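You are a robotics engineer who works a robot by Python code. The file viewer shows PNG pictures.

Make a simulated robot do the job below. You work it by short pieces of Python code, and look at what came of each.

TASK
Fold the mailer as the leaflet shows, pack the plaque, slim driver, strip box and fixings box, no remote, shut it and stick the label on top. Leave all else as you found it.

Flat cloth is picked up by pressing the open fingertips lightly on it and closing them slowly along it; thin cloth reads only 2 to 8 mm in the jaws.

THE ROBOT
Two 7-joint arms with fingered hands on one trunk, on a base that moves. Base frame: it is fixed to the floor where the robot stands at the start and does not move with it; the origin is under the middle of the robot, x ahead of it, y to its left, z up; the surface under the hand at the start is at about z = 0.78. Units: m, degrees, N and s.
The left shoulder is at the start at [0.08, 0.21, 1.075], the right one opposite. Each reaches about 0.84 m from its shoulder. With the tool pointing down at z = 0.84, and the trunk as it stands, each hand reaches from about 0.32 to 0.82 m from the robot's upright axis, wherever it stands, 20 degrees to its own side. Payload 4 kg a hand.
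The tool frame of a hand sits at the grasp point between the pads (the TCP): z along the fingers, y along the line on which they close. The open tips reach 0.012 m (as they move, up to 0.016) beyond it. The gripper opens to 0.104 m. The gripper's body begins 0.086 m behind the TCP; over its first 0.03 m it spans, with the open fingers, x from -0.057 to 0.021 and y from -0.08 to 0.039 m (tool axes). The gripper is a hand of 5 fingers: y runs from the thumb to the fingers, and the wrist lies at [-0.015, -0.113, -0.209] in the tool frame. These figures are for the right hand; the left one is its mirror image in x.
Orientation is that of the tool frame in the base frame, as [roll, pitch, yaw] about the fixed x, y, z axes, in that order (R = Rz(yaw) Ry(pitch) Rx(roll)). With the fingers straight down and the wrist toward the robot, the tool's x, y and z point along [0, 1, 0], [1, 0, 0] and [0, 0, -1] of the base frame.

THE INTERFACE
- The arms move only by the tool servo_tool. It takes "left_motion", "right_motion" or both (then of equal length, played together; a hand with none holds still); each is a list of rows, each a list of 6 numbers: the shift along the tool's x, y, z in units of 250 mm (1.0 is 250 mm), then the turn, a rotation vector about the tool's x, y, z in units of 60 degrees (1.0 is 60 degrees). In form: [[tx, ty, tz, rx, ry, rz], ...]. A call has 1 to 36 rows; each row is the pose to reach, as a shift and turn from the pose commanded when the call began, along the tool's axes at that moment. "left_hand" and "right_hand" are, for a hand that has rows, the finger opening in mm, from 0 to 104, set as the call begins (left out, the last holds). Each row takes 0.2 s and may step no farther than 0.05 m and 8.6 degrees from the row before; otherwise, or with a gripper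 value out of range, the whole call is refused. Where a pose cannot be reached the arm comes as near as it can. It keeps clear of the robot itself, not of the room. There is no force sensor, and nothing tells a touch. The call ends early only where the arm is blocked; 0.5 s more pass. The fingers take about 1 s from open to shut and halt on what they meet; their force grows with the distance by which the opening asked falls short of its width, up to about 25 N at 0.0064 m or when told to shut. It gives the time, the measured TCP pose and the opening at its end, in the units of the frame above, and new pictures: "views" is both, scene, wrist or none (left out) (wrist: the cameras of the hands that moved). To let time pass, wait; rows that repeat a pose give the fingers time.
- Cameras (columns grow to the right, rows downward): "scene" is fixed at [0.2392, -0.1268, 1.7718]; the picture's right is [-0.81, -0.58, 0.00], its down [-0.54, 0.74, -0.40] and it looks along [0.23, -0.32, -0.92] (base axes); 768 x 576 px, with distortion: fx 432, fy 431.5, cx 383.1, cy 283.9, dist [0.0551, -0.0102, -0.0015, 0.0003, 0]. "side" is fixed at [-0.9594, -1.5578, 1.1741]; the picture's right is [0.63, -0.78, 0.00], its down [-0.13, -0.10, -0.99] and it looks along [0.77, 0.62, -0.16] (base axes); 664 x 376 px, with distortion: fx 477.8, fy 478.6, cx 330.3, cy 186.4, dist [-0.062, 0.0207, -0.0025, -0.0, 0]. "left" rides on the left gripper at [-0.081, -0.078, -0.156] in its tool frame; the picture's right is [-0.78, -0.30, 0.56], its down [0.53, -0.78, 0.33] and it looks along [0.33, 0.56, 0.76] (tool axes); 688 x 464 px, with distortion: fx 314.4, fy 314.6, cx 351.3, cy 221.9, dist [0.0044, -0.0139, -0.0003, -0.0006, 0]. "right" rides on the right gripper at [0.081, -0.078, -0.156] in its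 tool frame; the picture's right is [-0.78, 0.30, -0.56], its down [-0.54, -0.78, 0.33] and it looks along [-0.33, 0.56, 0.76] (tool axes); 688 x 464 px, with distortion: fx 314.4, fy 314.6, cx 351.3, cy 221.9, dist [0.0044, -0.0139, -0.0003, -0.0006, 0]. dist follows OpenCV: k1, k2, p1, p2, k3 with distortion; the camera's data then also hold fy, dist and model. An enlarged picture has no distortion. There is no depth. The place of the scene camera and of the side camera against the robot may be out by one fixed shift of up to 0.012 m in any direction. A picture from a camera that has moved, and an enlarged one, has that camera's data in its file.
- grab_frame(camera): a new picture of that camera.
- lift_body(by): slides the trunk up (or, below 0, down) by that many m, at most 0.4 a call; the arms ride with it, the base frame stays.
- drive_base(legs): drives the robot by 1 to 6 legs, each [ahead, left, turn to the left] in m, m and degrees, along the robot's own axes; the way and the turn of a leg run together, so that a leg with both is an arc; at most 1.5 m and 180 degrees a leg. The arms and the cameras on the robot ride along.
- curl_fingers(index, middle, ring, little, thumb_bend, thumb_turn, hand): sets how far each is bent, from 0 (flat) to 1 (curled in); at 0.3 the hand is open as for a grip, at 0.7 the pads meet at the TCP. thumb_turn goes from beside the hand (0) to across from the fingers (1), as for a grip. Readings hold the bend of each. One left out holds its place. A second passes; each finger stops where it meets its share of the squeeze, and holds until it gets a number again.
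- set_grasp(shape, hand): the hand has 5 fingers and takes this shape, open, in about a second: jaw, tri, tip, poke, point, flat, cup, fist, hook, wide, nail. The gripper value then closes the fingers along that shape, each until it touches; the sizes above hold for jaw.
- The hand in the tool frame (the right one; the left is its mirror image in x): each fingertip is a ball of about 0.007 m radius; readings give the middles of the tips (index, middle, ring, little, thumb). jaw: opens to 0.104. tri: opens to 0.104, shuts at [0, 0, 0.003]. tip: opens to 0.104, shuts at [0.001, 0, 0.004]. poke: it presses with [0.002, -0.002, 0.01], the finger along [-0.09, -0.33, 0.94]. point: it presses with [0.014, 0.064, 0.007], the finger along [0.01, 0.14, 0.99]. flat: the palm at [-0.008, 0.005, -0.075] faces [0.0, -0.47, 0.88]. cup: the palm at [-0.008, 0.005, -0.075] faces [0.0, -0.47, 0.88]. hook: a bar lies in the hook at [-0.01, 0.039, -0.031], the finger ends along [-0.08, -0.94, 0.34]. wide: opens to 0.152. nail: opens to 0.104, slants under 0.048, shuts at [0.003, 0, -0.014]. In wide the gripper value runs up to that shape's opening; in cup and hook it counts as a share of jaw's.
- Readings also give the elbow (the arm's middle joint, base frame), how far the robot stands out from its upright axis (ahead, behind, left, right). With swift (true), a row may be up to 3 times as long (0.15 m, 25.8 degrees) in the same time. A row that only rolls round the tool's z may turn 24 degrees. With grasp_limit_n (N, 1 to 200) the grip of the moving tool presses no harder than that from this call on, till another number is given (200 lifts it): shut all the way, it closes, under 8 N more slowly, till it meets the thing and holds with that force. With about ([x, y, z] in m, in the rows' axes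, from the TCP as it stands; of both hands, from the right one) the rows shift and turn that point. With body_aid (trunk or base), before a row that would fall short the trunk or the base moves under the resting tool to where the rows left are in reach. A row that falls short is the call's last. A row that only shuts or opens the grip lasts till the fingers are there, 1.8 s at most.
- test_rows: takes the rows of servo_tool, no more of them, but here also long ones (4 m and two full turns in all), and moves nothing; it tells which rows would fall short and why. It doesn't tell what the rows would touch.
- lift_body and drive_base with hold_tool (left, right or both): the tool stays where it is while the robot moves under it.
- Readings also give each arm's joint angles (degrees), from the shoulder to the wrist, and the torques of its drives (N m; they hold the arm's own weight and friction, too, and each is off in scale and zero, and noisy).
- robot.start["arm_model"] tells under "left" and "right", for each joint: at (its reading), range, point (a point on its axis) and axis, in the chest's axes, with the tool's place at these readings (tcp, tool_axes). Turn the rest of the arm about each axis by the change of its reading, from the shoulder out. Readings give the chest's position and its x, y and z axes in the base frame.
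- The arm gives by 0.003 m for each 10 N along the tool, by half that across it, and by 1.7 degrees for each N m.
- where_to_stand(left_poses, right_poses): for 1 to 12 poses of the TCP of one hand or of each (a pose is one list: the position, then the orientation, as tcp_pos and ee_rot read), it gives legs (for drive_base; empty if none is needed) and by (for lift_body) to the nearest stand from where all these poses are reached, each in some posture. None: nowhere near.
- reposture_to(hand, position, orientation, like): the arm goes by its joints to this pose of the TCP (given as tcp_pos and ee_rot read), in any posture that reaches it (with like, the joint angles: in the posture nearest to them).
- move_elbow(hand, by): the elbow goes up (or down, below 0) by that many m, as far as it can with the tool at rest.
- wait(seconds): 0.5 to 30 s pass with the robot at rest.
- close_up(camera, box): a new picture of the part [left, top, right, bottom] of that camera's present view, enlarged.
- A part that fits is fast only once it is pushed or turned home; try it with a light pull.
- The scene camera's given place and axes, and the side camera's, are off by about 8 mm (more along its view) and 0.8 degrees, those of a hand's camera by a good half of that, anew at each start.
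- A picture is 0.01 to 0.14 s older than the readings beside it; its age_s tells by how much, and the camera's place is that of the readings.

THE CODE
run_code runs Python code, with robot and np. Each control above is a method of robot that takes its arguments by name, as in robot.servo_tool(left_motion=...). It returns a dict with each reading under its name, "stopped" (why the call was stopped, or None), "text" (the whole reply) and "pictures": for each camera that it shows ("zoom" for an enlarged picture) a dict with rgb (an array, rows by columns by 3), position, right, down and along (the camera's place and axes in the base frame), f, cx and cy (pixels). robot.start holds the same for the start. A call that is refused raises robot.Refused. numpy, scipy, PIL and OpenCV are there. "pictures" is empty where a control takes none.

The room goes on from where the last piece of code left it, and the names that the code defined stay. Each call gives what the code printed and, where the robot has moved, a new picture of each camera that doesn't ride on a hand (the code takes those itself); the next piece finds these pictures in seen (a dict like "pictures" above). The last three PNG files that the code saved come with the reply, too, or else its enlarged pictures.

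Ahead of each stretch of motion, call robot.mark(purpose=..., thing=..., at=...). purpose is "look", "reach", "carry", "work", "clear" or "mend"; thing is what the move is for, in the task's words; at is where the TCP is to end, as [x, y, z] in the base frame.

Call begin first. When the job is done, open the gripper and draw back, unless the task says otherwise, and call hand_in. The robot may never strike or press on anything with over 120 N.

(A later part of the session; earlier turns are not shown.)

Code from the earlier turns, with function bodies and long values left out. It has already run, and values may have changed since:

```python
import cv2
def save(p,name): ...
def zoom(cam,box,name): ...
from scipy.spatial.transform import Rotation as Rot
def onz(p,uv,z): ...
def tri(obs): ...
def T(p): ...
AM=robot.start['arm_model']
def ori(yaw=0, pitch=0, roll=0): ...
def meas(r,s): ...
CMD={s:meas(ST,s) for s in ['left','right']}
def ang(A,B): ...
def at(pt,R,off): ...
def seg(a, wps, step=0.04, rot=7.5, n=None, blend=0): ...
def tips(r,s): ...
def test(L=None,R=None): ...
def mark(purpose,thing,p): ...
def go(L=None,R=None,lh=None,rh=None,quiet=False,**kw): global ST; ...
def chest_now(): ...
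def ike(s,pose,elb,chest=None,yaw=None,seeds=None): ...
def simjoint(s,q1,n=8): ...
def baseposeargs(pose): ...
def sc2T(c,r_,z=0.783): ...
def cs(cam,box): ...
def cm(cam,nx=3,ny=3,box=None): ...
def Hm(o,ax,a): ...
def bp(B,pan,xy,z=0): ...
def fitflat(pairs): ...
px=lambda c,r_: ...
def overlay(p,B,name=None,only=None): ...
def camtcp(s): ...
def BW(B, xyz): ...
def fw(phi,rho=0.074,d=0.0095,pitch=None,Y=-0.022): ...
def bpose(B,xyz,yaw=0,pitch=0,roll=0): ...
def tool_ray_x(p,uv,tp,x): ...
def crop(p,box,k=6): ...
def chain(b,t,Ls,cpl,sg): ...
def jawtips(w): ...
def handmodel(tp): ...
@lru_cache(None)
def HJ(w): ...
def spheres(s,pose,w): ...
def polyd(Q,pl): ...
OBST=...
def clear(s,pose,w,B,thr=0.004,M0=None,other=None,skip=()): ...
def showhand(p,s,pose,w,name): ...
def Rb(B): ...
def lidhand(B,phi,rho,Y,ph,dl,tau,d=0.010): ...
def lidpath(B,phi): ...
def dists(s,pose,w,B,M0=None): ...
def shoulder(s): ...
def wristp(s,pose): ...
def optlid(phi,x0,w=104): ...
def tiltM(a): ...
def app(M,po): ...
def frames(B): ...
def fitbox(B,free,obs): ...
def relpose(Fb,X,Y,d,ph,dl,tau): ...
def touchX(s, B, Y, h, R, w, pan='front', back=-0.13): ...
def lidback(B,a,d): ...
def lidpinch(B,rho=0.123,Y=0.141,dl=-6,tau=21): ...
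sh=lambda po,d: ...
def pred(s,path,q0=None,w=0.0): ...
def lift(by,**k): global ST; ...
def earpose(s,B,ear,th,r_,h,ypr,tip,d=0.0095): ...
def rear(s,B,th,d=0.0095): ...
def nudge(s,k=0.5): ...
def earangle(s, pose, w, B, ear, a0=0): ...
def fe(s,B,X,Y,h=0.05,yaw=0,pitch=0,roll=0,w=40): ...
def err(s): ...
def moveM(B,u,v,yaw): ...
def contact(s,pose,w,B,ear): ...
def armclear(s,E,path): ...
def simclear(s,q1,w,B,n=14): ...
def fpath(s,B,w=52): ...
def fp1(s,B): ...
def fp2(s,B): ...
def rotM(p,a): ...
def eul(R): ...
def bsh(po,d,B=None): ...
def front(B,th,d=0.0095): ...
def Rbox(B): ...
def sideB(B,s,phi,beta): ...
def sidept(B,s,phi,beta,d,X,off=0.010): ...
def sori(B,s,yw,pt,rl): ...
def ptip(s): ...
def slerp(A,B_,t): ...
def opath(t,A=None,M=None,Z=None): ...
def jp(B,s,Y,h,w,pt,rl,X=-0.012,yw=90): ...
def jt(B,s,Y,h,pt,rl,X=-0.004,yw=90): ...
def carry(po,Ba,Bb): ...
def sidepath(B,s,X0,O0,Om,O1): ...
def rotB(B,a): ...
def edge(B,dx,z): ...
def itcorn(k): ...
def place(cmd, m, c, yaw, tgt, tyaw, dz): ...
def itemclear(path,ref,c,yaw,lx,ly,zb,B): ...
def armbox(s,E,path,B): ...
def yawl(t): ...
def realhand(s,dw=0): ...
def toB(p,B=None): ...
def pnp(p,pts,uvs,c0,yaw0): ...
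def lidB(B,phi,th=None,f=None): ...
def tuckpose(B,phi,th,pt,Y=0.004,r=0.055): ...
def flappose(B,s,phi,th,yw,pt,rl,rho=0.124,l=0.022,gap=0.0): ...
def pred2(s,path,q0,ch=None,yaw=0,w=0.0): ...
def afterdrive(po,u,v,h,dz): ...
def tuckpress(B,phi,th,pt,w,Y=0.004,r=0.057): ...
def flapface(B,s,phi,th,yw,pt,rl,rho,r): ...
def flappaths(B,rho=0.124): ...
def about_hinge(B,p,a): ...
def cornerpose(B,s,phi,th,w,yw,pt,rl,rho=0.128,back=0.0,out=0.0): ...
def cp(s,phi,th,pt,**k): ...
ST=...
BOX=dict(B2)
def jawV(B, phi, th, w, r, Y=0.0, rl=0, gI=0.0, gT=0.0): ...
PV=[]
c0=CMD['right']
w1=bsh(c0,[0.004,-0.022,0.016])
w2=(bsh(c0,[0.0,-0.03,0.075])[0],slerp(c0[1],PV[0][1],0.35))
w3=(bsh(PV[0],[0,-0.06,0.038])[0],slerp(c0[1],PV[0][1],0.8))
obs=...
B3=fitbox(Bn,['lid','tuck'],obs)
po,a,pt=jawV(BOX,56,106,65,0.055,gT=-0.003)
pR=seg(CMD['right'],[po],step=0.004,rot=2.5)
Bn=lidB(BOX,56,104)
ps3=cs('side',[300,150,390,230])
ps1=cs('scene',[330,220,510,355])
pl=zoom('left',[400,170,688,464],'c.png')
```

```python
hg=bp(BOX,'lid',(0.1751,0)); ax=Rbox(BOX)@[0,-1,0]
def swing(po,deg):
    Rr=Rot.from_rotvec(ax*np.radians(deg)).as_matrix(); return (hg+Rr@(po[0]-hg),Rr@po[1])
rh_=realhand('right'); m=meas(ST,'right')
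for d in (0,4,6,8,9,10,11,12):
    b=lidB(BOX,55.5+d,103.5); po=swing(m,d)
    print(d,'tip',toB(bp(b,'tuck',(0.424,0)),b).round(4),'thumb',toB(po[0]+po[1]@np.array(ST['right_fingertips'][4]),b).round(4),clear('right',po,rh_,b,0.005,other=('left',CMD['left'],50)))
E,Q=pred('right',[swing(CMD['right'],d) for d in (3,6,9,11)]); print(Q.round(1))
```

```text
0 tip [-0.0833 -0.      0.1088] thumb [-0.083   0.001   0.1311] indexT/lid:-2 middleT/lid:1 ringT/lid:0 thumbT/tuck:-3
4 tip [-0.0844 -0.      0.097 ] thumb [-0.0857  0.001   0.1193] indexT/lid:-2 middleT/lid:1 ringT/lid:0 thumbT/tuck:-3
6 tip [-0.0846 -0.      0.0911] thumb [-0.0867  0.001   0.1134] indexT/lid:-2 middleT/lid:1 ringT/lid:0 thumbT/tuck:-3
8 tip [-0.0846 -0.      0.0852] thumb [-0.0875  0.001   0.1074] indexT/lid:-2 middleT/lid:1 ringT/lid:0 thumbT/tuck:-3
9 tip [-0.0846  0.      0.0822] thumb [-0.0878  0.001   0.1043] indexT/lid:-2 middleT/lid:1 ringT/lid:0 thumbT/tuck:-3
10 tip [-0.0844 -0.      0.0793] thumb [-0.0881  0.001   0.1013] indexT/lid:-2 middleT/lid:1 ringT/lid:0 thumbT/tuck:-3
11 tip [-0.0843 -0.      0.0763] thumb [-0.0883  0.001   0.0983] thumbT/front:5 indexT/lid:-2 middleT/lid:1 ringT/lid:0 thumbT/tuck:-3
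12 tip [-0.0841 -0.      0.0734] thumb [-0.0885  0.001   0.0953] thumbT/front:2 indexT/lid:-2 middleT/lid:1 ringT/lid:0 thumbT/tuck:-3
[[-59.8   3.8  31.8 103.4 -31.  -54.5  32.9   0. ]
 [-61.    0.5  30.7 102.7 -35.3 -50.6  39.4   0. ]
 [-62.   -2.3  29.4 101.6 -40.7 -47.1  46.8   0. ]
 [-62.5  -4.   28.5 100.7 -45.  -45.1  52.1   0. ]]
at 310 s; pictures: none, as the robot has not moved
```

```python
c=CMD['right']; pR=[swing(c,d) for d in (2.5,5,7.5,10,12.3)]
l=CMD['left']; pL=[bsh(l,np.array([0.0,0.04,0.02])*t) for t in (0.2,0.45,0.7,0.9,1)]
print([clear('left',po,50,lidB(BOX,56,103),0.003) for po in pL])
mark('work','mailer lid',pR[-1][0])
r=go(pL,pR)
print(ST['right_fingertips'])
Bn=lidB(BOX,67.5,103)
ps3=cs('side',[300,160,380,230]); overlay(ps3,Bn,'a.png',only=['lid','oR','front','tuck'])
ps1=cs('scene',[330,220,510,355]); overlay(ps1,Bn,'b.png',only=['lid','front','oL','oR'])
pl=zoom('left',[400,170,688,464],'c.png')
```

```text
['thumbT/fL:3', '', '', '', '']
t 311.9 stopped None
left tcp [ 0.562  -0.0237  0.9594] err mm [-1.7  1.6 -1.4] deg 0.15 w 0.0488 elbow [ 0.221 -0.036  1.016]
   q [-40.3, 32.2, 83.9, 84.1, 48.3, -91.7, -62.8] tq [0.57, 8.66, -2.45, 4.58, 1.28, -0.04, -0.09]
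right tcp [ 0.5328 -0.1834  0.9037] err mm [-0.4  1.6  1.7] deg 0.27 w 0.0648 elbow [ 0.087 -0.373  0.973]
   q [-63.2, -5.1, 27.5, 100.4, -48.9, -44.9, 56.2] tq [0.64, 3.06, -0.15, 4.86, -0.47, 0.72, -0.08]
[[0.0058, 0.0383, 0.0044], [-0.0108, 0.039, 0.0037], [-0.0285, 0.0365, 0.0001], [-0.0432, 0.0348, -0.0112], [-0.001, -0.0419, 0.0034]]
at 312 s; pictures: scene, side, a.png, b.png, c.png
```

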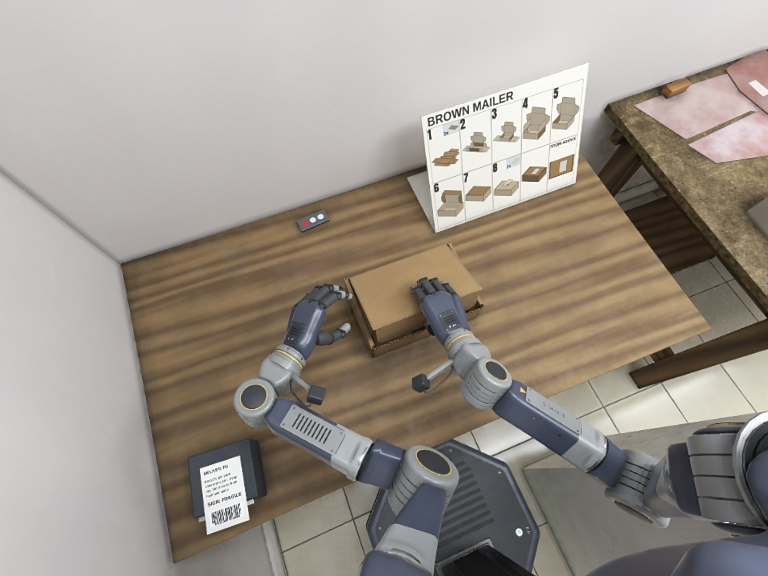

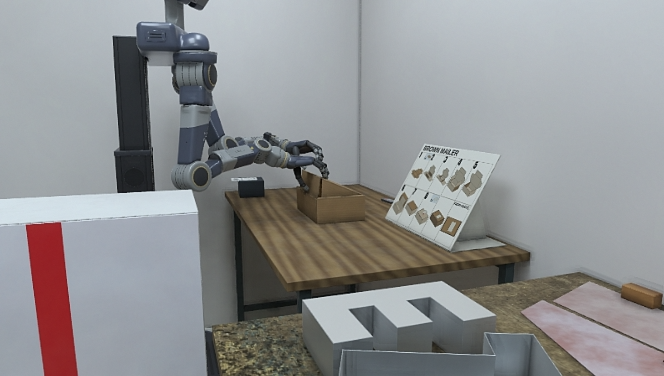

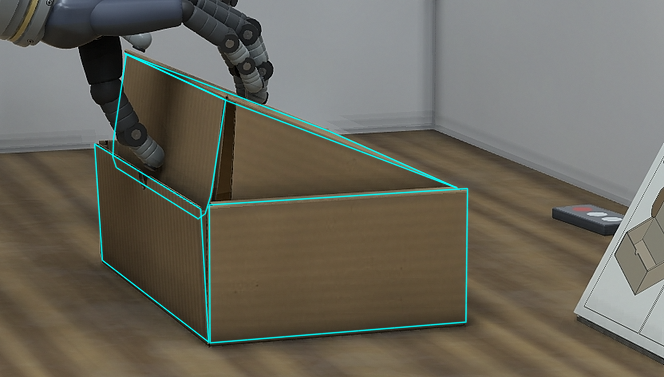

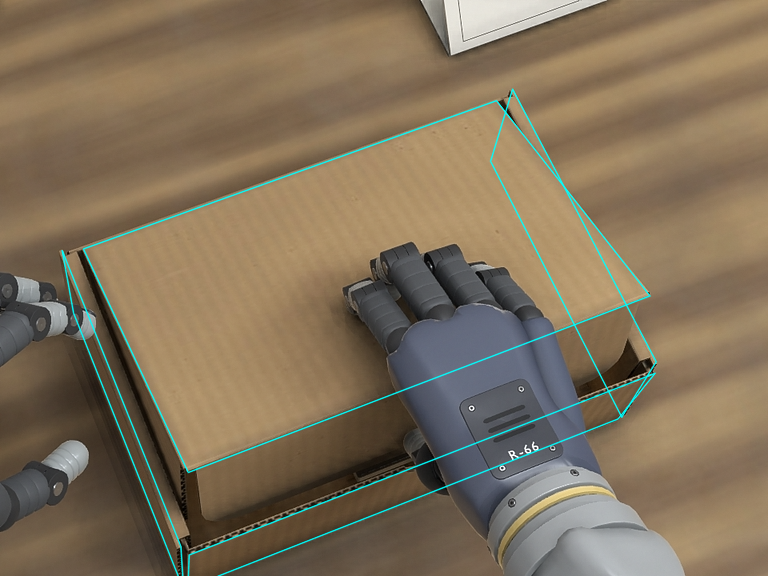

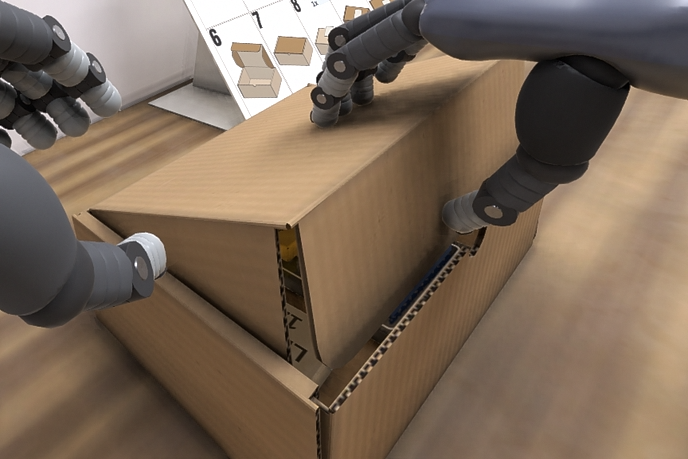

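```python
def lidpress(B,phi,rho,pt,w,Y=0.0,off=0.0055,yw=0,rl=0):
    tp=np.array(jawtips(w)); I0=(tp[0]+tp[1])/2
    return at(bp(lidB(B,phi),'lid',(0.1751+rho,Y),-off),ori(B['yaw']+yw,pt,rl),I0)
I=(tips(ST,'right')[0]+tips(ST,'right')[1])/2; M=frames(lidB(BOX,67.3))['lid']; q=(I-M[:3,3])@M[:3,:3]; print('now on lid',q[0]-0.1751,q[1:])
rho=q[0]-0.1751; Y0=q[1]-0.0015
KB=[(68.3,rho,25,65),(69.8,rho+0.001,19,65),(72,rho+0.003,13,65),(75,rho+0.005,9,65)]
KC=[(78,rho+0.006,8,88),(82,rho+0.007,8,88),(86,rho+0.008,8,88),(89,rho+0.008,8,88),(91.3,rho+0.008,8,88)]
pB=[lidpress(BOX,*k,Y=Y0) for k in KB]; pC=[lidpress(BOX,*k,Y=Y0) for k in KC]
def thmin(phi):
    for th in np.arange(85,110,0.5):
        b=lidB(BOX,phi,th); P=np.array([toB(bp(b,'tuck',(0.3443+r,0),-0.0015),b) for r in np.linspace(0,0.0797,30)])
        P=P[P[:,2]<0.086]
        if len(P)==0 or (P[:,0]>-0.0862-0.055*P[:,2]).all(): return th
for k,po in zip(KB+KC,pB+pC):
    th=thmin(k[0]); b=lidB(BOX,k[0],th)
    print(np.round(k,3),th,po[0].round(4),toB(po[0]+po[1]@np.array(jawtips(k[3])[4]),b).round(4),clear('right',po,k[3],b,0.005,other=('left',CMD['left'],50)))
print(CMD['right'][0]); E,Q=pred('right',pB+pC); print(Q.round(1)); test(None,pB+pC)
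```

```text
now on lid 0.11263287319024787 [-0.00097107 -0.00712521]
[68.3    0.113 25.    65.   ] 100.0 [ 0.529  -0.1849  0.9036] [-0.091   0.      0.1012] indexT/lid:-4 middleT/lid:-5 ringT/lid:-2 thumbT/tuck:-3
[69.8    0.114 19.    65.   ] 100.0 [ 0.5256 -0.1849  0.9052] [-0.0962  0.      0.1067] indexT/lid:-4 middleT/lid:-5 ringT/lid:-1 thumbT/tuck:4
[72.     0.116 13.    65.   ] 99.5 [ 0.5213 -0.1849  0.9059] [-0.1019  0.      0.1113] indexT/lid:-4 middleT/lid:-5 ringT/lid:-1
[75.     0.118  9.    65.   ] 99.0 [ 0.5171 -0.1849  0.9035] [-0.1068  0.      0.1116] indexT/lid:-4 middleT/lid:-5 ringT/lid:-1
[78.     0.119  8.    88.   ] 97.5 [ 0.503  -0.1848  0.8968] [-0.1325  0.      0.1041] indexT/lid:-4 middleT/lid:-5 ringT/lid:-1
[82.    0.12  8.   88.  ] 95.5 [ 0.5002 -0.1848  0.8889] [-0.1353  0.      0.0962] indexT/lid:-4 middleT/lid:-5 ringT/lid:-1
[86.     0.121  8.    88.   ] 93.0 [ 0.4979 -0.1848  0.8807] [-0.1376  0.      0.088 ] indexT/lid:-4 middleT/lid:-5 ringT/lid:-1
[89.     0.121  8.    88.   ] 90.5 [ 0.4974 -0.1848  0.8744] [-0.1381  0.      0.0817] indexT/lid:-4 middleT/lid:-5 ringT/lid:-1
[91.3    0.121  8.    88.   ] 88.5 [ 0.4971 -0.1848  0.8696] [-0.1383  0.      0.0768] indexT/lid:-4 middleT/lid:-5 ringT/lid:-1
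[ 0.53325575 -0.18490968  0.90198647]
[[-61.8  -2.   29.4 102.1 -37.4 -49.7  44.    0. ]
 [-60.2   1.8  30.7 103.2 -30.  -56.2  34.6   0. ]
 [-58.4   6.   31.8 103.4 -25.  -63.2  27.5   0. ]
 [-57.4   8.4  32.4 102.9 -22.8 -67.5  24.1   0. ]
 [-58.6   5.9  31.7 104.2 -22.6 -68.5  26.4   0. ]
 [-59.    4.6  31.4 103.7 -22.7 -67.3  27.9   0. ]
 [-59.4   3.5  31.2 103.  -22.9 -66.   29.3   0. ]
 [-59.5   2.9  31.1 102.2 -23.  -65.   30.2   0. ]
 [-59.6   2.5  31.  101.6 -23.1 -64.1  30.8   0. ]]
every row is in reach
right fingertips at the last pose, as now bent (base frame): [[0.356, -0.437, 0.871], [0.348, -0.452, 0.871], [0.336, -0.464, 0.874], [0.326, -0.475, 0.886], [0.286, -0.4, 0.86]]
at 312 s; pictures: scene, side
```

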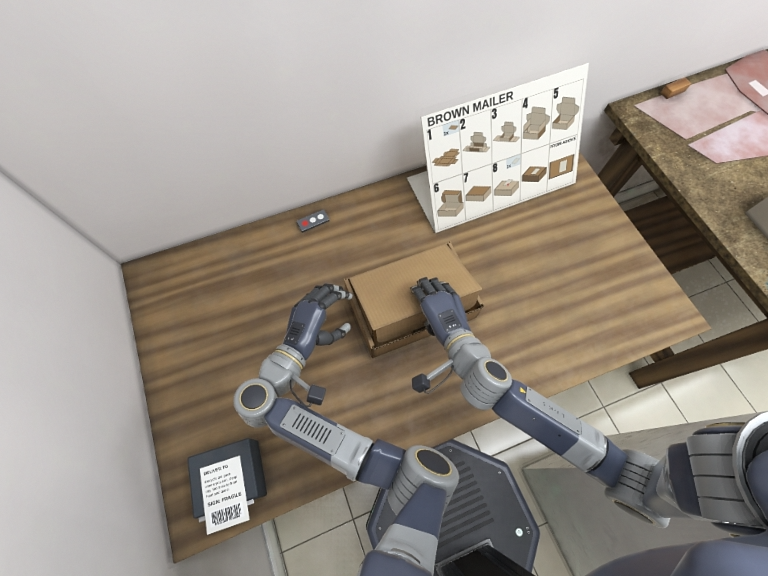

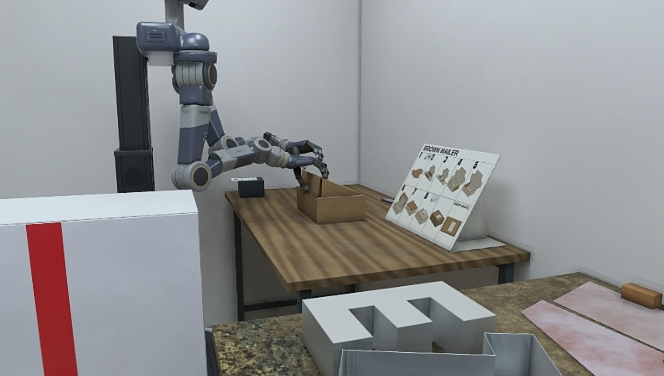

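```python
KC=[(k[0],k[1],k[2],65) for k in KC]; pC=[lidpress(BOX,*k,Y=Y0) for k in KC]
for k,po in zip(KC,pC): print(clear('right',po,65,lidB(BOX,k[0],thmin(k[0])),0.008))
mark('work','mailer lid',pC[-1][0])
r=go(None,pB+pC)
print(ST['right_fingertips'])
Bn=lidB(BOX,90,90)
ps3=cs('side',[305,170,375,230]); save(ps3,'a.png')
ps1=cs('scene',[330,220,510,365]); overlay(ps1,Bn,'b.png',only=['lid','front','oL','oR'])
pl=zoom('left',[330,200,688,464],'c.png')
```

```text
indexT/lid:-4 middleT/lid:-5 ringT/lid:-1
indexT/lid:-4 middleT/lid:-5 ringT/lid:-1
indexT/lid:-4 middleT/lid:-5 ringT/lid:-1
indexT/lid:-4 middleT/lid:-5 ringT/lid:-1
indexT/lid:-4 middleT/lid:-5 ringT/lid:-1
t 314.0 stopped None
right tcp [ 0.5085 -0.1853  0.8731] err mm [-0.  -0.5  1.9] deg 0.45 w 0.0635 elbow [ 0.106 -0.326  0.969]
   q [-58.3, 4.6, 31.2, 100.6, -23.2, -63.9, 28.5] tq [0.37, 3.21, -0.63, 3.8, 0.02, 0.25, -0.09]
[[0.0051, 0.04, 0.0037], [-0.0113, 0.0388, 0.004], [-0.0279, 0.04, 0.0003], [-0.0423, 0.043, -0.0123], [-0.0001, -0.0404, 0.0032]]
at 314 s; pictures: scene, side, a.png, b.png, c.png
```

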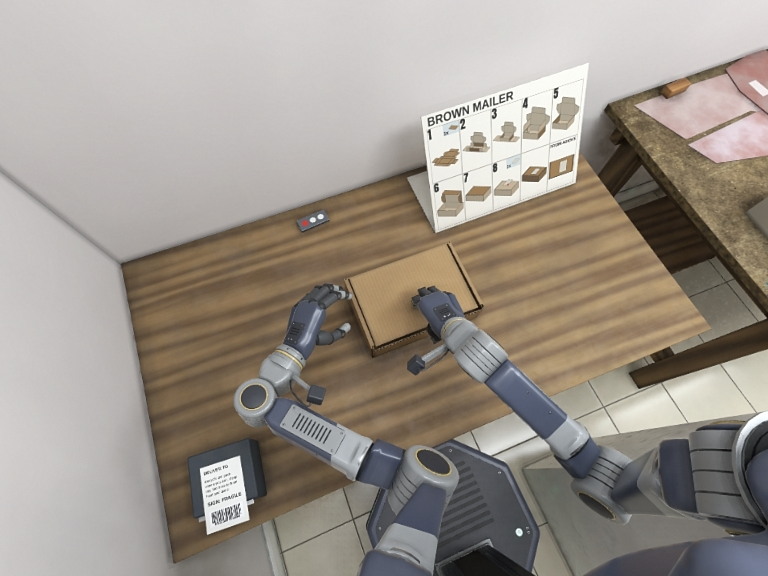

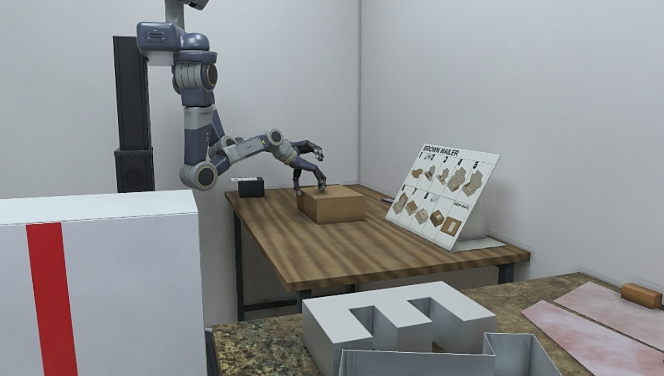

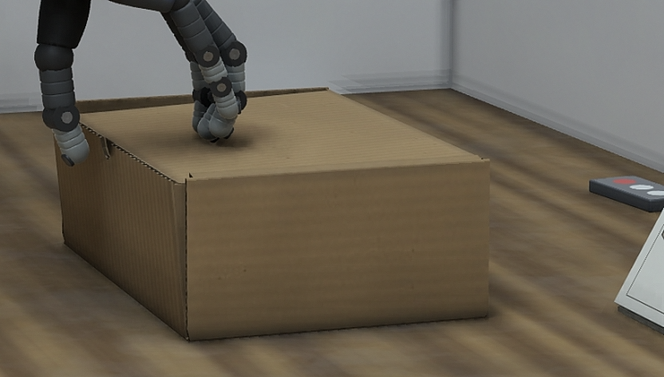

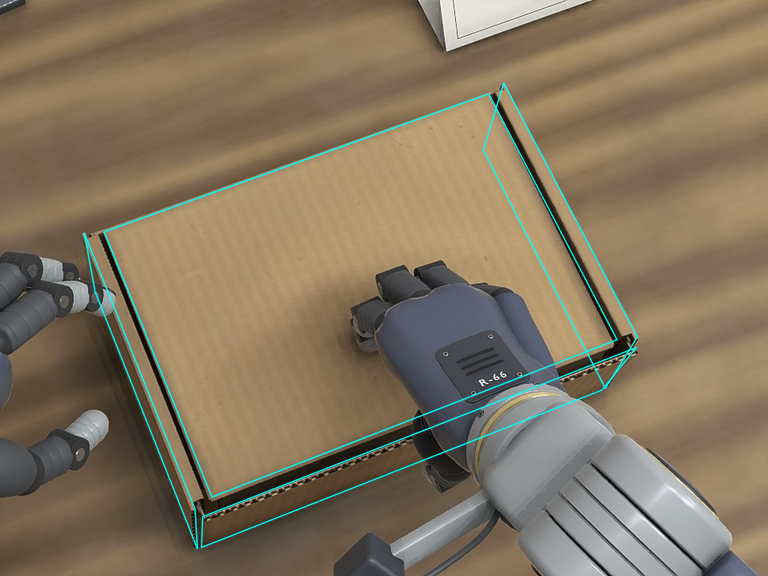

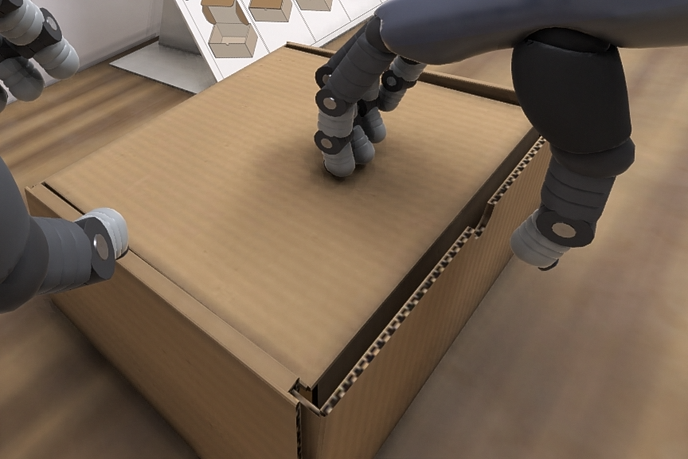

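```python
BOX=lidB(BOX,90.5,89)
pa1=cs('scene',[175,430,285,545]); save(pa1,'a.png')
pa2=cs('side',[222,168,274,202]); save(pa2,'b.png')
pa3=cs('scene',[490,140,590,205]); save(pa3,'c.png')
print(OBST)
```

```text
{'table': ((0.27, -0.81, 0.74), (0.96, 0.44, 0.78)), 'holder': ((0.315, 0.24, 0.78), (0.43, 0.385, 0.862)), 'crate': ((-0.9, -0.8, 0), (0.085, -0.47, 0.95)), 'wallL': ((-1, 0.445, 0), (2, 1, 2)), 'wallB': ((0.965, -2, 0), (2, 1, 2)), 'label': ((0.283, 0.262, 0.84), (0.41, 0.352, 0.858)), 'leaflet': ((0.745, -0.75, 0.78), (0.96, -0.31, 0.86)), 'leaflet2': ((0.785, -0.75, 0.86), (0.96, -0.31, 0.95)), 'leaflet3': ((0.825, -0.75, 0.95), (0.96, -0.31, 1.15))}
at 314 s; pictures: a.png, b.png, c.png
```

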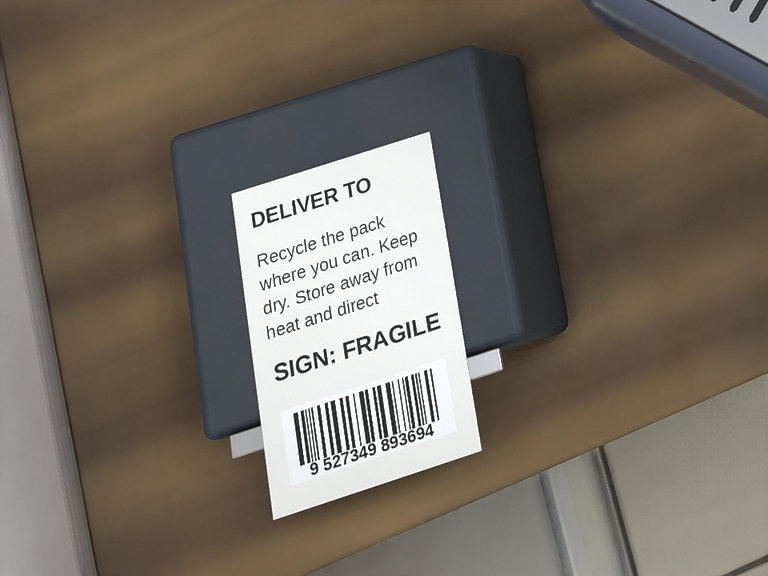

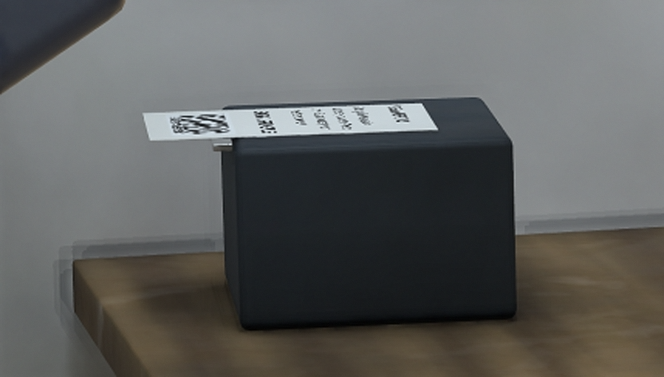

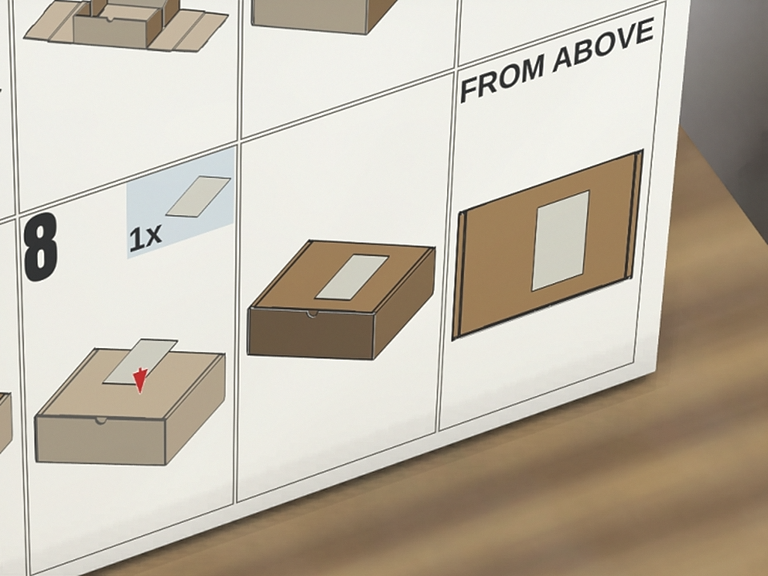

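```python
pa3=cs('scene',[546,154,582,186]); save(pa3,'a.png')
pa4=cs('side',[428,205,468,240]); save(pa4,'b.png')
pa5=cs('scene',[490,158,552,204]); save(pa5,'c.png')
```

```text
at 314 s; pictures: a.png, b.png, c.png
```

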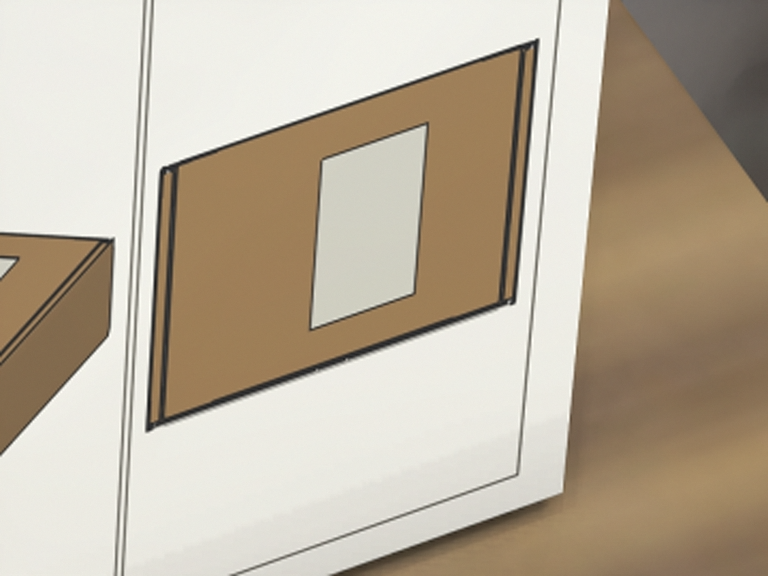

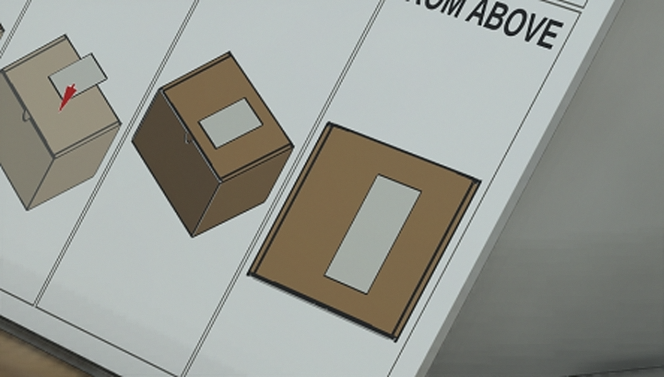

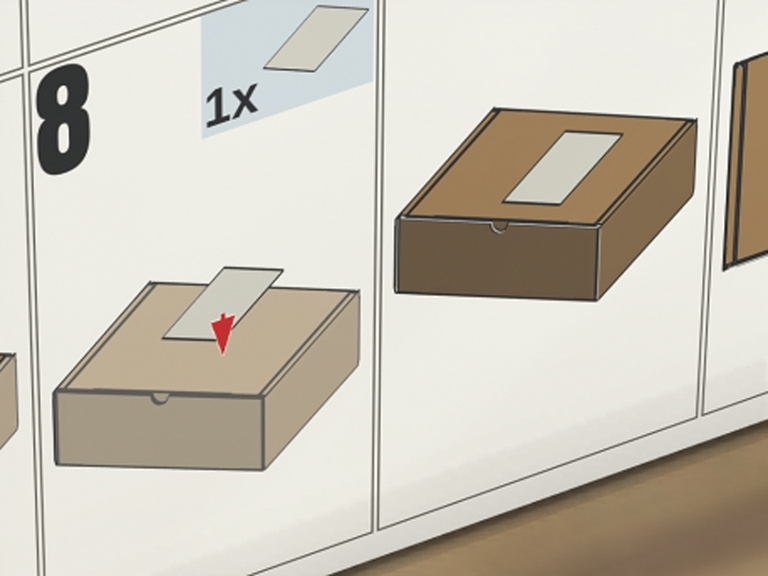

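```python
D=np.float32([[0.089,0.135],[0.089,-0.135],[-0.089,-0.135],[-0.089,0.135]])
for bx,lb in [([(162,169),(538,40),(514,302),(148,431)],[(322,160),(428,123),(414,293),(310,330)]),([(329,123),(480,181),(396,341),(249,274)],[(379,175),(421,190),(367,294),(325,277)])]:
    H=cv2.getPerspectiveTransform(np.float32(bx),D); q=cv2.perspectiveTransform(np.float32([lb]),H)[0]; print(q.round(4),q.mean(0).round(4))
LC=[]
for a,b in [((273,519),(143,113)),((481,451),(150,141)),((430,132),(438,130)),((232,193),(421,103))]:
    X,e=tri([(pa1,a),(pa2,b)]); LC.append(T(X)); print(T(X).round(4),np.round(e,4),T(onz(pa1,a,0.8554)).round(4))
for nm,a in [('lipL',(233,458)),('lipR',(501,371)),('lipRb',(498,350)),('lipLb',(231,436)),('holdNL',(208,437)),('holdNR',(519,337)),('holdFR',(471,46)),('holdFL',(172,140))]:
    print(nm,T(onz(pa1,a,0.853)).round(4))
X,e=tri([(pa1,(501,371)),(pa2,(215,146))]); print(T(X).round(4),e)
```

```text
[[ 0.0578  0.0187]
 [ 0.0581 -0.058 ]
 [-0.0573 -0.0578]
 [-0.0577  0.0187]] [ 0.0002 -0.0196]
[[ 0.0575  0.0161]
 [ 0.0591 -0.0574]
 [-0.0583 -0.0585]
 [-0.0598  0.0164]] [-0.0004 -0.0209]
[0.2918 0.3503 0.8553] [0.0005 0.0005] [0.2912 0.3504 0.8554]
[0.2849 0.2749 0.855 ] [0.0007 0.0007] [0.2842 0.2749 0.8554]
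[0.3983 0.2646 0.8552] [0.0006 0.0006] [0.3976 0.2646 0.8554]
[0.405  0.3401 0.8555] [0.0004 0.0004] [0.4046 0.3401 0.8554]
lipL [0.3161 0.3604 0.853 ]
lipR [0.3071 0.2617 0.853 ]
lipRb [0.3144 0.2609 0.853 ]
lipLb [0.3235 0.3595 0.853 ]
holdNL [0.3263 0.3674 0.853 ]
holdNR [0.3157 0.2525 0.853 ]
holdFR [0.4227 0.2423 0.853 ]
holdFL [0.4323 0.3583 0.853 ]
[0.3082 0.2614 0.8537] [0.0011022489903042088, 0.0011022489903044555]
at 314 s; pictures: none, as the robot has not moved
```

```python
n,P_,r_=HJ(0)
for a,b,c_ in zip(n,P_,r_):
    if a.startswith(('thumb','index','cam','wrist','palm','body')): print(a,b.round(3),round(float(c_),4))
print(set(n))
print({k:v for k,v in ST.items() if k not in('text','pictures')})
```

```text
indexP [ 0.008  0.031 -0.078] 0.01
indexP [ 0.008  0.03  -0.073] 0.0099
indexP [ 0.008  0.03  -0.067] 0.0097
indexP [ 0.008  0.029 -0.062] 0.0096
indexP [ 0.007  0.028 -0.056] 0.0095
indexP [ 0.007  0.028 -0.051] 0.0094
indexP [ 0.007  0.027 -0.045] 0.0092
indexP [ 0.007  0.026 -0.04 ] 0.0091
indexP [ 0.007  0.026 -0.035] 0.009
indexM [ 0.007  0.026 -0.035] 0.009
indexM [ 0.007  0.023 -0.029] 0.0087
indexM [ 0.007  0.021 -0.023] 0.0085
indexM [ 0.007  0.019 -0.018] 0.0083
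indexM [ 0.006  0.017 -0.012] 0.008
indexT [ 0.006  0.017 -0.012] 0.008
indexT [ 0.006  0.013 -0.007] 0.0077
indexT [ 0.006  0.01  -0.002] 0.0073
indexT [0.006 0.007 0.004] 0.007
palm [ 0.008  0.023 -0.084] 0.014
palm [ 0.007  0.019 -0.087] 0.0145
palm [ 0.007  0.014 -0.09 ] 0.015
palm [ 0.006  0.01  -0.093] 0.0155
palm [ 0.006  0.006 -0.096] 0.016
palm [ 0.005  0.002 -0.099] 0.0165
palm [ 0.004 -0.003 -0.102] 0.017
palm [ 0.004 -0.007 -0.105] 0.0175
palm [ 0.003 -0.011 -0.108] 0.018
palm [ 0.002 -0.015 -0.111] 0.0185
palm [ 0.002 -0.019 -0.114] 0.019
palm [ 0.001 -0.024 -0.117] 0.0195
palm [ 0.    -0.028 -0.12 ] 0.02
palm [-0.    -0.032 -0.123] 0.0205
palm [-0.001 -0.036 -0.126] 0.021
palm [-0.001 -0.041 -0.129] 0.0215
palm [-0.002 -0.045 -0.132] 0.022
palm [-0.011  0.026 -0.086] 0.014
palm [-0.011  0.022 -0.089] 0.0145
palm [-0.011  0.017 -0.092] 0.015
palm [-0.011  0.013 -0.095] 0.0155
palm [-0.011  0.008 -0.098] 0.016
palm [-0.011  0.004 -0.1  ] 0.0165
palm [-0.011 -0.001 -0.103] 0.017
palm [-0.011 -0.005 -0.106] 0.0175
palm [-0.011 -0.009 -0.109] 0.018
palm [-0.011 -0.014 -0.112] 0.0185
palm [-0.011 -0.018 -0.115] 0.019
palm [-0.011 -0.023 -0.118] 0.0195
palm [-0.011 -0.027 -0.121] 0.02
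palm [-0.011 -0.032 -0.123] 0.0205
palm [-0.011 -0.036 -0.126] 0.021
palm [-0.011 -0.041 -0.129] 0.0215
palm [-0.012 -0.045 -0.132] 0.022
palm [-0.028  0.022 -0.089] 0.014
palm [-0.028  0.018 -0.092] 0.0145
palm [-0.027  0.014 -0.094] 0.015
palm [-0.026  0.009 -0.097] 0.0155
palm [-0.026  0.005 -0.1  ] 0.016
palm [-0.026  0.001 -0.102] 0.0165
palm [-0.025 -0.003 -0.105] 0.017
palm [-0.024 -0.007 -0.108] 0.0175
palm [-0.024 -0.012 -0.111] 0.018
palm [-0.024 -0.016 -0.113] 0.0185
palm [-0.023 -0.02  -0.116] 0.019
palm [-0.022 -0.024 -0.119] 0.0195
palm [-0.022 -0.028 -0.121] 0.02
palm [-0.022 -0.032 -0.124] 0.0205
palm [-0.021 -0.037 -0.127] 0.021
palm [-0.02  -0.041 -0.129] 0.0215
palm [-0.02  -0.045 -0.132] 0.022
palm [-0.044  0.014 -0.094] 0.014
palm [-0.043  0.01  -0.097] 0.0146
palm [-0.042  0.006 -0.099] 0.0151
palm [-0.041  0.001 -0.102] 0.0157
palm [-0.039 -0.003 -0.105] 0.0163
palm [-0.038 -0.007 -0.108] 0.0169
palm [-0.037 -0.011 -0.11 ] 0.0174
palm [-0.036 -0.016 -0.113] 0.018
palm [-0.035 -0.02  -0.116] 0.0186
palm [-0.034 -0.024 -0.118] 0.0191
palm [-0.033 -0.028 -0.121] 0.0197
palm [-0.031 -0.032 -0.124] 0.0203
palm [-0.03  -0.037 -0.127] 0.0209
palm [-0.029 -0.041 -0.129] 0.0214
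palm [-0.028 -0.045 -0.132] 0.022
thumbP [ 0.002 -0.033 -0.091] 0.015
thumbP [ 0.002 -0.032 -0.086] 0.0146
thumbP [ 0.002 -0.031 -0.08 ] 0.0142
thumbP [ 0.002 -0.03  -0.075] 0.0139
thumbP [ 0.002 -0.029 -0.07 ] 0.0135
thumbP [ 0.001 -0.028 -0.064] 0.0131
thumbP [ 0.001 -0.027 -0.059] 0.0128
thumbP [ 0.001 -0.026 -0.054] 0.0124
thumbP [ 0.001 -0.025 -0.048] 0.012
thumbM [ 0.001 -0.025 -0.048] 0.011
thumbM [ 0.001 -0.023 -0.043] 0.0108
thumbM [ 0.001 -0.022 -0.038] 0.0107
thumbM [ 0.001 -0.02  -0.033] 0.0105
thumbM [ 0.001 -0.019 -0.028] 0.0103
thumbM [ 0.001 -0.017 -0.023] 0.0102
thumbM [ 0.    -0.016 -0.019] 0.01
thumbT [ 0.    -0.016 -0.019] 0.009
thumbT [ 0.    -0.014 -0.013] 0.0087
thumbT [ 0.    -0.012 -0.008] 0.0085
thumbT [ 0.    -0.01  -0.003] 0.0083
thumbT [ 0.    -0.008  0.003] 0.008
wrist [-0.03  -0.113 -0.209] 0.045
wrist [-0.025 -0.113 -0.209] 0.045
wrist [-0.02  -0.113 -0.209] 0.045
wrist [-0.015 -0.113 -0.209] 0.045
wrist [-0.01  -0.113 -0.209] 0.045
wrist [-0.005 -0.113 -0.209] 0.045
wrist [ 0.    -0.113 -0.209] 0.045
cam [ 0.081 -0.086 -0.168] 0.021
cam [ 0.083 -0.09  -0.175] 0.021
{'cam', 'middleP', 'ringM', 'indexT', 'thumbP', 'wrist', 'palm', 'cuff', 'indexP', 'thumbM', 'boom', 'littleT', 'middleM', 'middleT', 'littleM', 'indexM', 'littleP', 'thumbT', 'ringP', 'ringT'}
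{'stopped': None, 'time': 314.0, 'left_tcp_pos': [0.4626, -0.3202, 0.9592], 'left_ee_rot': [138.1, 28.8, 12.5], 'left_grip_width': 0.0488, 'left_shape': 'jaw', 'left_bend': [0.51, 0.51, 0.5, 0.51, 0.51, 1.0], 'left_fingertips': [[-0.0062, 0.0315, 0.0039], [0.0123, 0.0322, 0.0049], [0.0268, 0.0331, 0.0004], [0.043, 0.0337, -0.0114], [0.0002, -0.0328, 0.0035]], 'left_joint angles': [-40.4, 32.1, 84.0, 84.2, 48.4, -91.7, -62.8], 'left_joint torques': [0.44, 8.37, -2.37, 4.66, 1.22, -0.05, -0.11], 'left_elbow': [0.168, -0.1483, 1.0155], 'right_tcp_pos': [0.3308, -0.4284, 0.8731], 'right_ee_rot': [171.7, 0.2, 57.9], 'right_grip_width': 0.0635, 'right_shape': 'jaw', 'right_bend': [0.45, 0.46, 0.45, 0.45, 0.46, 0.99], 'right_fingertips': [[0.0051, 0.04, 0.0037], [-0.0113, 0.0388, 0.004], [-0.0279, 0.04, 0.0003], [-0.0423, 0.043, -0.0123], [-0.0001, -0.0404, 0.0032]], 'right_joint angles': [-58.3, 4.6, 31.2, 100.6, -23.2, -63.9, 28.5], 'right_joint torques': [0.37, 3.21, -0.63, 3.8, 0.02, 0.25, -0.09], 'right_elbow': [-0.0845, -0.3326, 0.9689], "right joints allow a turn about the tool's z of": [100.0, -230.0], 'trunk travel left (down, up)': [-0.645, 0.195], 'robot x, y, heading': [-0.0402, -0.13, -32.4], 'stands out': [0.59, 0.27, 0.352, 0.299], 'chest position': [-0.0378, -0.1276, 1.2701], 'chest axes': [[0.8445, -0.5355, -0.0018], [0.5355, 0.8445, 0.0], [0.0015, -0.0009, 1.0]], 'short': False}
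at 314 s; pictures: none, as the robot has not moved
```

```python
LC=np.array(LC); LN=(LC[0]+LC[1])/2; LN[2]=0.8553; LFar=(LC[2]+LC[3])/2; lyaw=np.degrees(np.arctan2(*(LFar-LN)[1::-1])); print(LN,lyaw,np.linalg.norm(LFar-LN))
La=np.array([np.cos(np.radians(lyaw)),np.sin(np.radians(lyaw)),0]); Lb=np.array([-La[1],La[0],0])
def labgrip(pt,a=0.012,b=0.0,n=0.0,yw=0): return at(LN+La*a+Lb*b+[0,0,n],ori(lyaw+yw,pt,0),[0.002,0,0.003])
LT=bp(BOX,'lid',(0.1751+0.0847,-0.020),-0.0015); print('target centre',LT)
def labplace(pt,dz=0.0):
    tl=np.radians(90-pt); d=np.array([np.cos(tl),0,-np.sin(tl)]); far=LT+[0.057,0,dz]
    return at(far-d*0.102,ori(BOX['yaw'],pt,0),[0.002,0,0.003])
print(AM['left']['range'])
for pt in (70,80,88):
    g=labgrip(pt); pre_=labgrip(pt,a=-0.035)
    l=CMD['left']
    w1=(np.array([0.42,0.13,0.99]),slerp(l[1],g[1],0.45)); w2=(np.array([0.245,0.30,0.935]),slerp(l[1],g[1],0.92))
    pL=seg(l,[w1,w2,pre_,g],step=0.045,blend=0.04)
    E,Q=pred('left',pL); print(pt,len(pL),Q[-1].round(1),'maxerr',Q[:,7].max().round(2),E[-1].round(3),armclear('left',E,pL))
    test(pL,None)
    if pt==80: print(Q.round(0)); print(E.round(3))
```

```text
[0.28834487 0.31261724 0.8553    ] -5.200616030961971 0.1137569980521707
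target centre [ 0.58434305 -0.20496773  0.87111059]
[[-107.0, 107.0], [-66.0, 124.0], [-147.0, 147.0], [2.0, 147.0], [-164.0, 164.0], [-115.0, 115.0], [-172.0, 172.0]]
70 13 [ -21.   -14.7   96.1   51.9  121.4 -100.5 -123.9    0. ] maxerr 20.22 [0.039 0.091 0.979] {'crate': np.float64(0.376), 'wallL': np.float64(0.048), 'holder': np.float64(0.119), 'table': np.float64(0.163)}
every row is in reach
left fingertips at the last pose, as now bent (base frame): [[0.424, 0.09, 0.884], [0.435, 0.104, 0.884], [0.442, 0.118, 0.887], [0.443, 0.138, 0.892], [0.41, 0.109, 0.824]]
80 13 [ -41.   -17.7  105.2   36.9  135.4 -107.7 -132.8    0. ] maxerr 24.19 [0.038 0.125 0.982] {'crate': np.float64(0.374), 'wallL': np.float64(0.049), 'holder': np.float64(0.108), 'table': np.float64(0.149)}
every row is in reach
left fingertips at the last pose, as now bent (base frame): [[0.42, 0.093, 0.886], [0.431, 0.107, 0.886], [0.437, 0.122, 0.888], [0.438, 0.141, 0.891], [0.414, 0.105, 0.822]]
[[ -47.   28.   94.   92.   54.  -93.  -65.    0.]
 [ -53.   27.  107.   98.   59.  -97.  -70.    0.]
 [ -55.   27.  118.  102.   63. -102.  -74.    0.]
 [ -54.   27.  127.  104.   69. -107.  -78.    0.]
 [ -51.   25.  134.  103.   74. -113.  -81.    0.]
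 [ -51.   21.  141.  100.   82. -115.  -84.    0.]
 [ -53.   15.  147.   94.   89. -115.  -87.    6.]
 [ -50.    9.  147.   86.   95. -115.  -91.   17.]
 [ -48.    4.  147.   78.  100. -115.  -94.   24.]
 [  11.   -7.   86.   70.  112. -115. -102.    0.]
 [ -14.  -16.   98.   55.  125. -112. -115.    0.]
 [ -34.  -20.  104.   38.  133. -112. -129.    0.]
 [ -41.  -18.  105.   37.  135. -108. -133.    0.]]
[[ 0.198 -0.035  1.006]
 [ 0.185 -0.041  1.006]
 [ 0.185 -0.047  1.008]
 [ 0.19  -0.045  1.009]
 [ 0.194 -0.035  1.005]
 [ 0.183 -0.02   0.996]
 [ 0.163  0.001  0.985]
 [ 0.148  0.026  0.977]
 [ 0.131  0.05   0.972]
 [ 0.082  0.057  0.972]
 [ 0.034  0.084  0.98 ]
 [ 0.024  0.121  0.985]
 [ 0.038  0.125  0.982]]
88 13 [ -58.2  -24.    92.7   22.2  164.  -115.  -143.4    1.5] maxerr 27.56 [0.034 0.176 0.995] {'crate': np.float64(0.373), 'wallL': np.float64(0.05), 'holder': np.float64(0.1), 'table': np.float64(0.136)}
left hand would fall short: row 12 (row 12: joint 5, 6 at its end (1 is at the shoulder); short by 0.011 m and 1.0 degrees; another posture of the arm reaches the last pose; with body_aid the robot looks for a place from which the rows are in reach)
left fingertips at the last pose, as now bent (base frame): [[0.416, 0.096, 0.886], [0.427, 0.11, 0.886], [0.433, 0.124, 0.888], [0.434, 0.144, 0.889], [0.418, 0.103, 0.822]]
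at 314 s; pictures: scene, side
```

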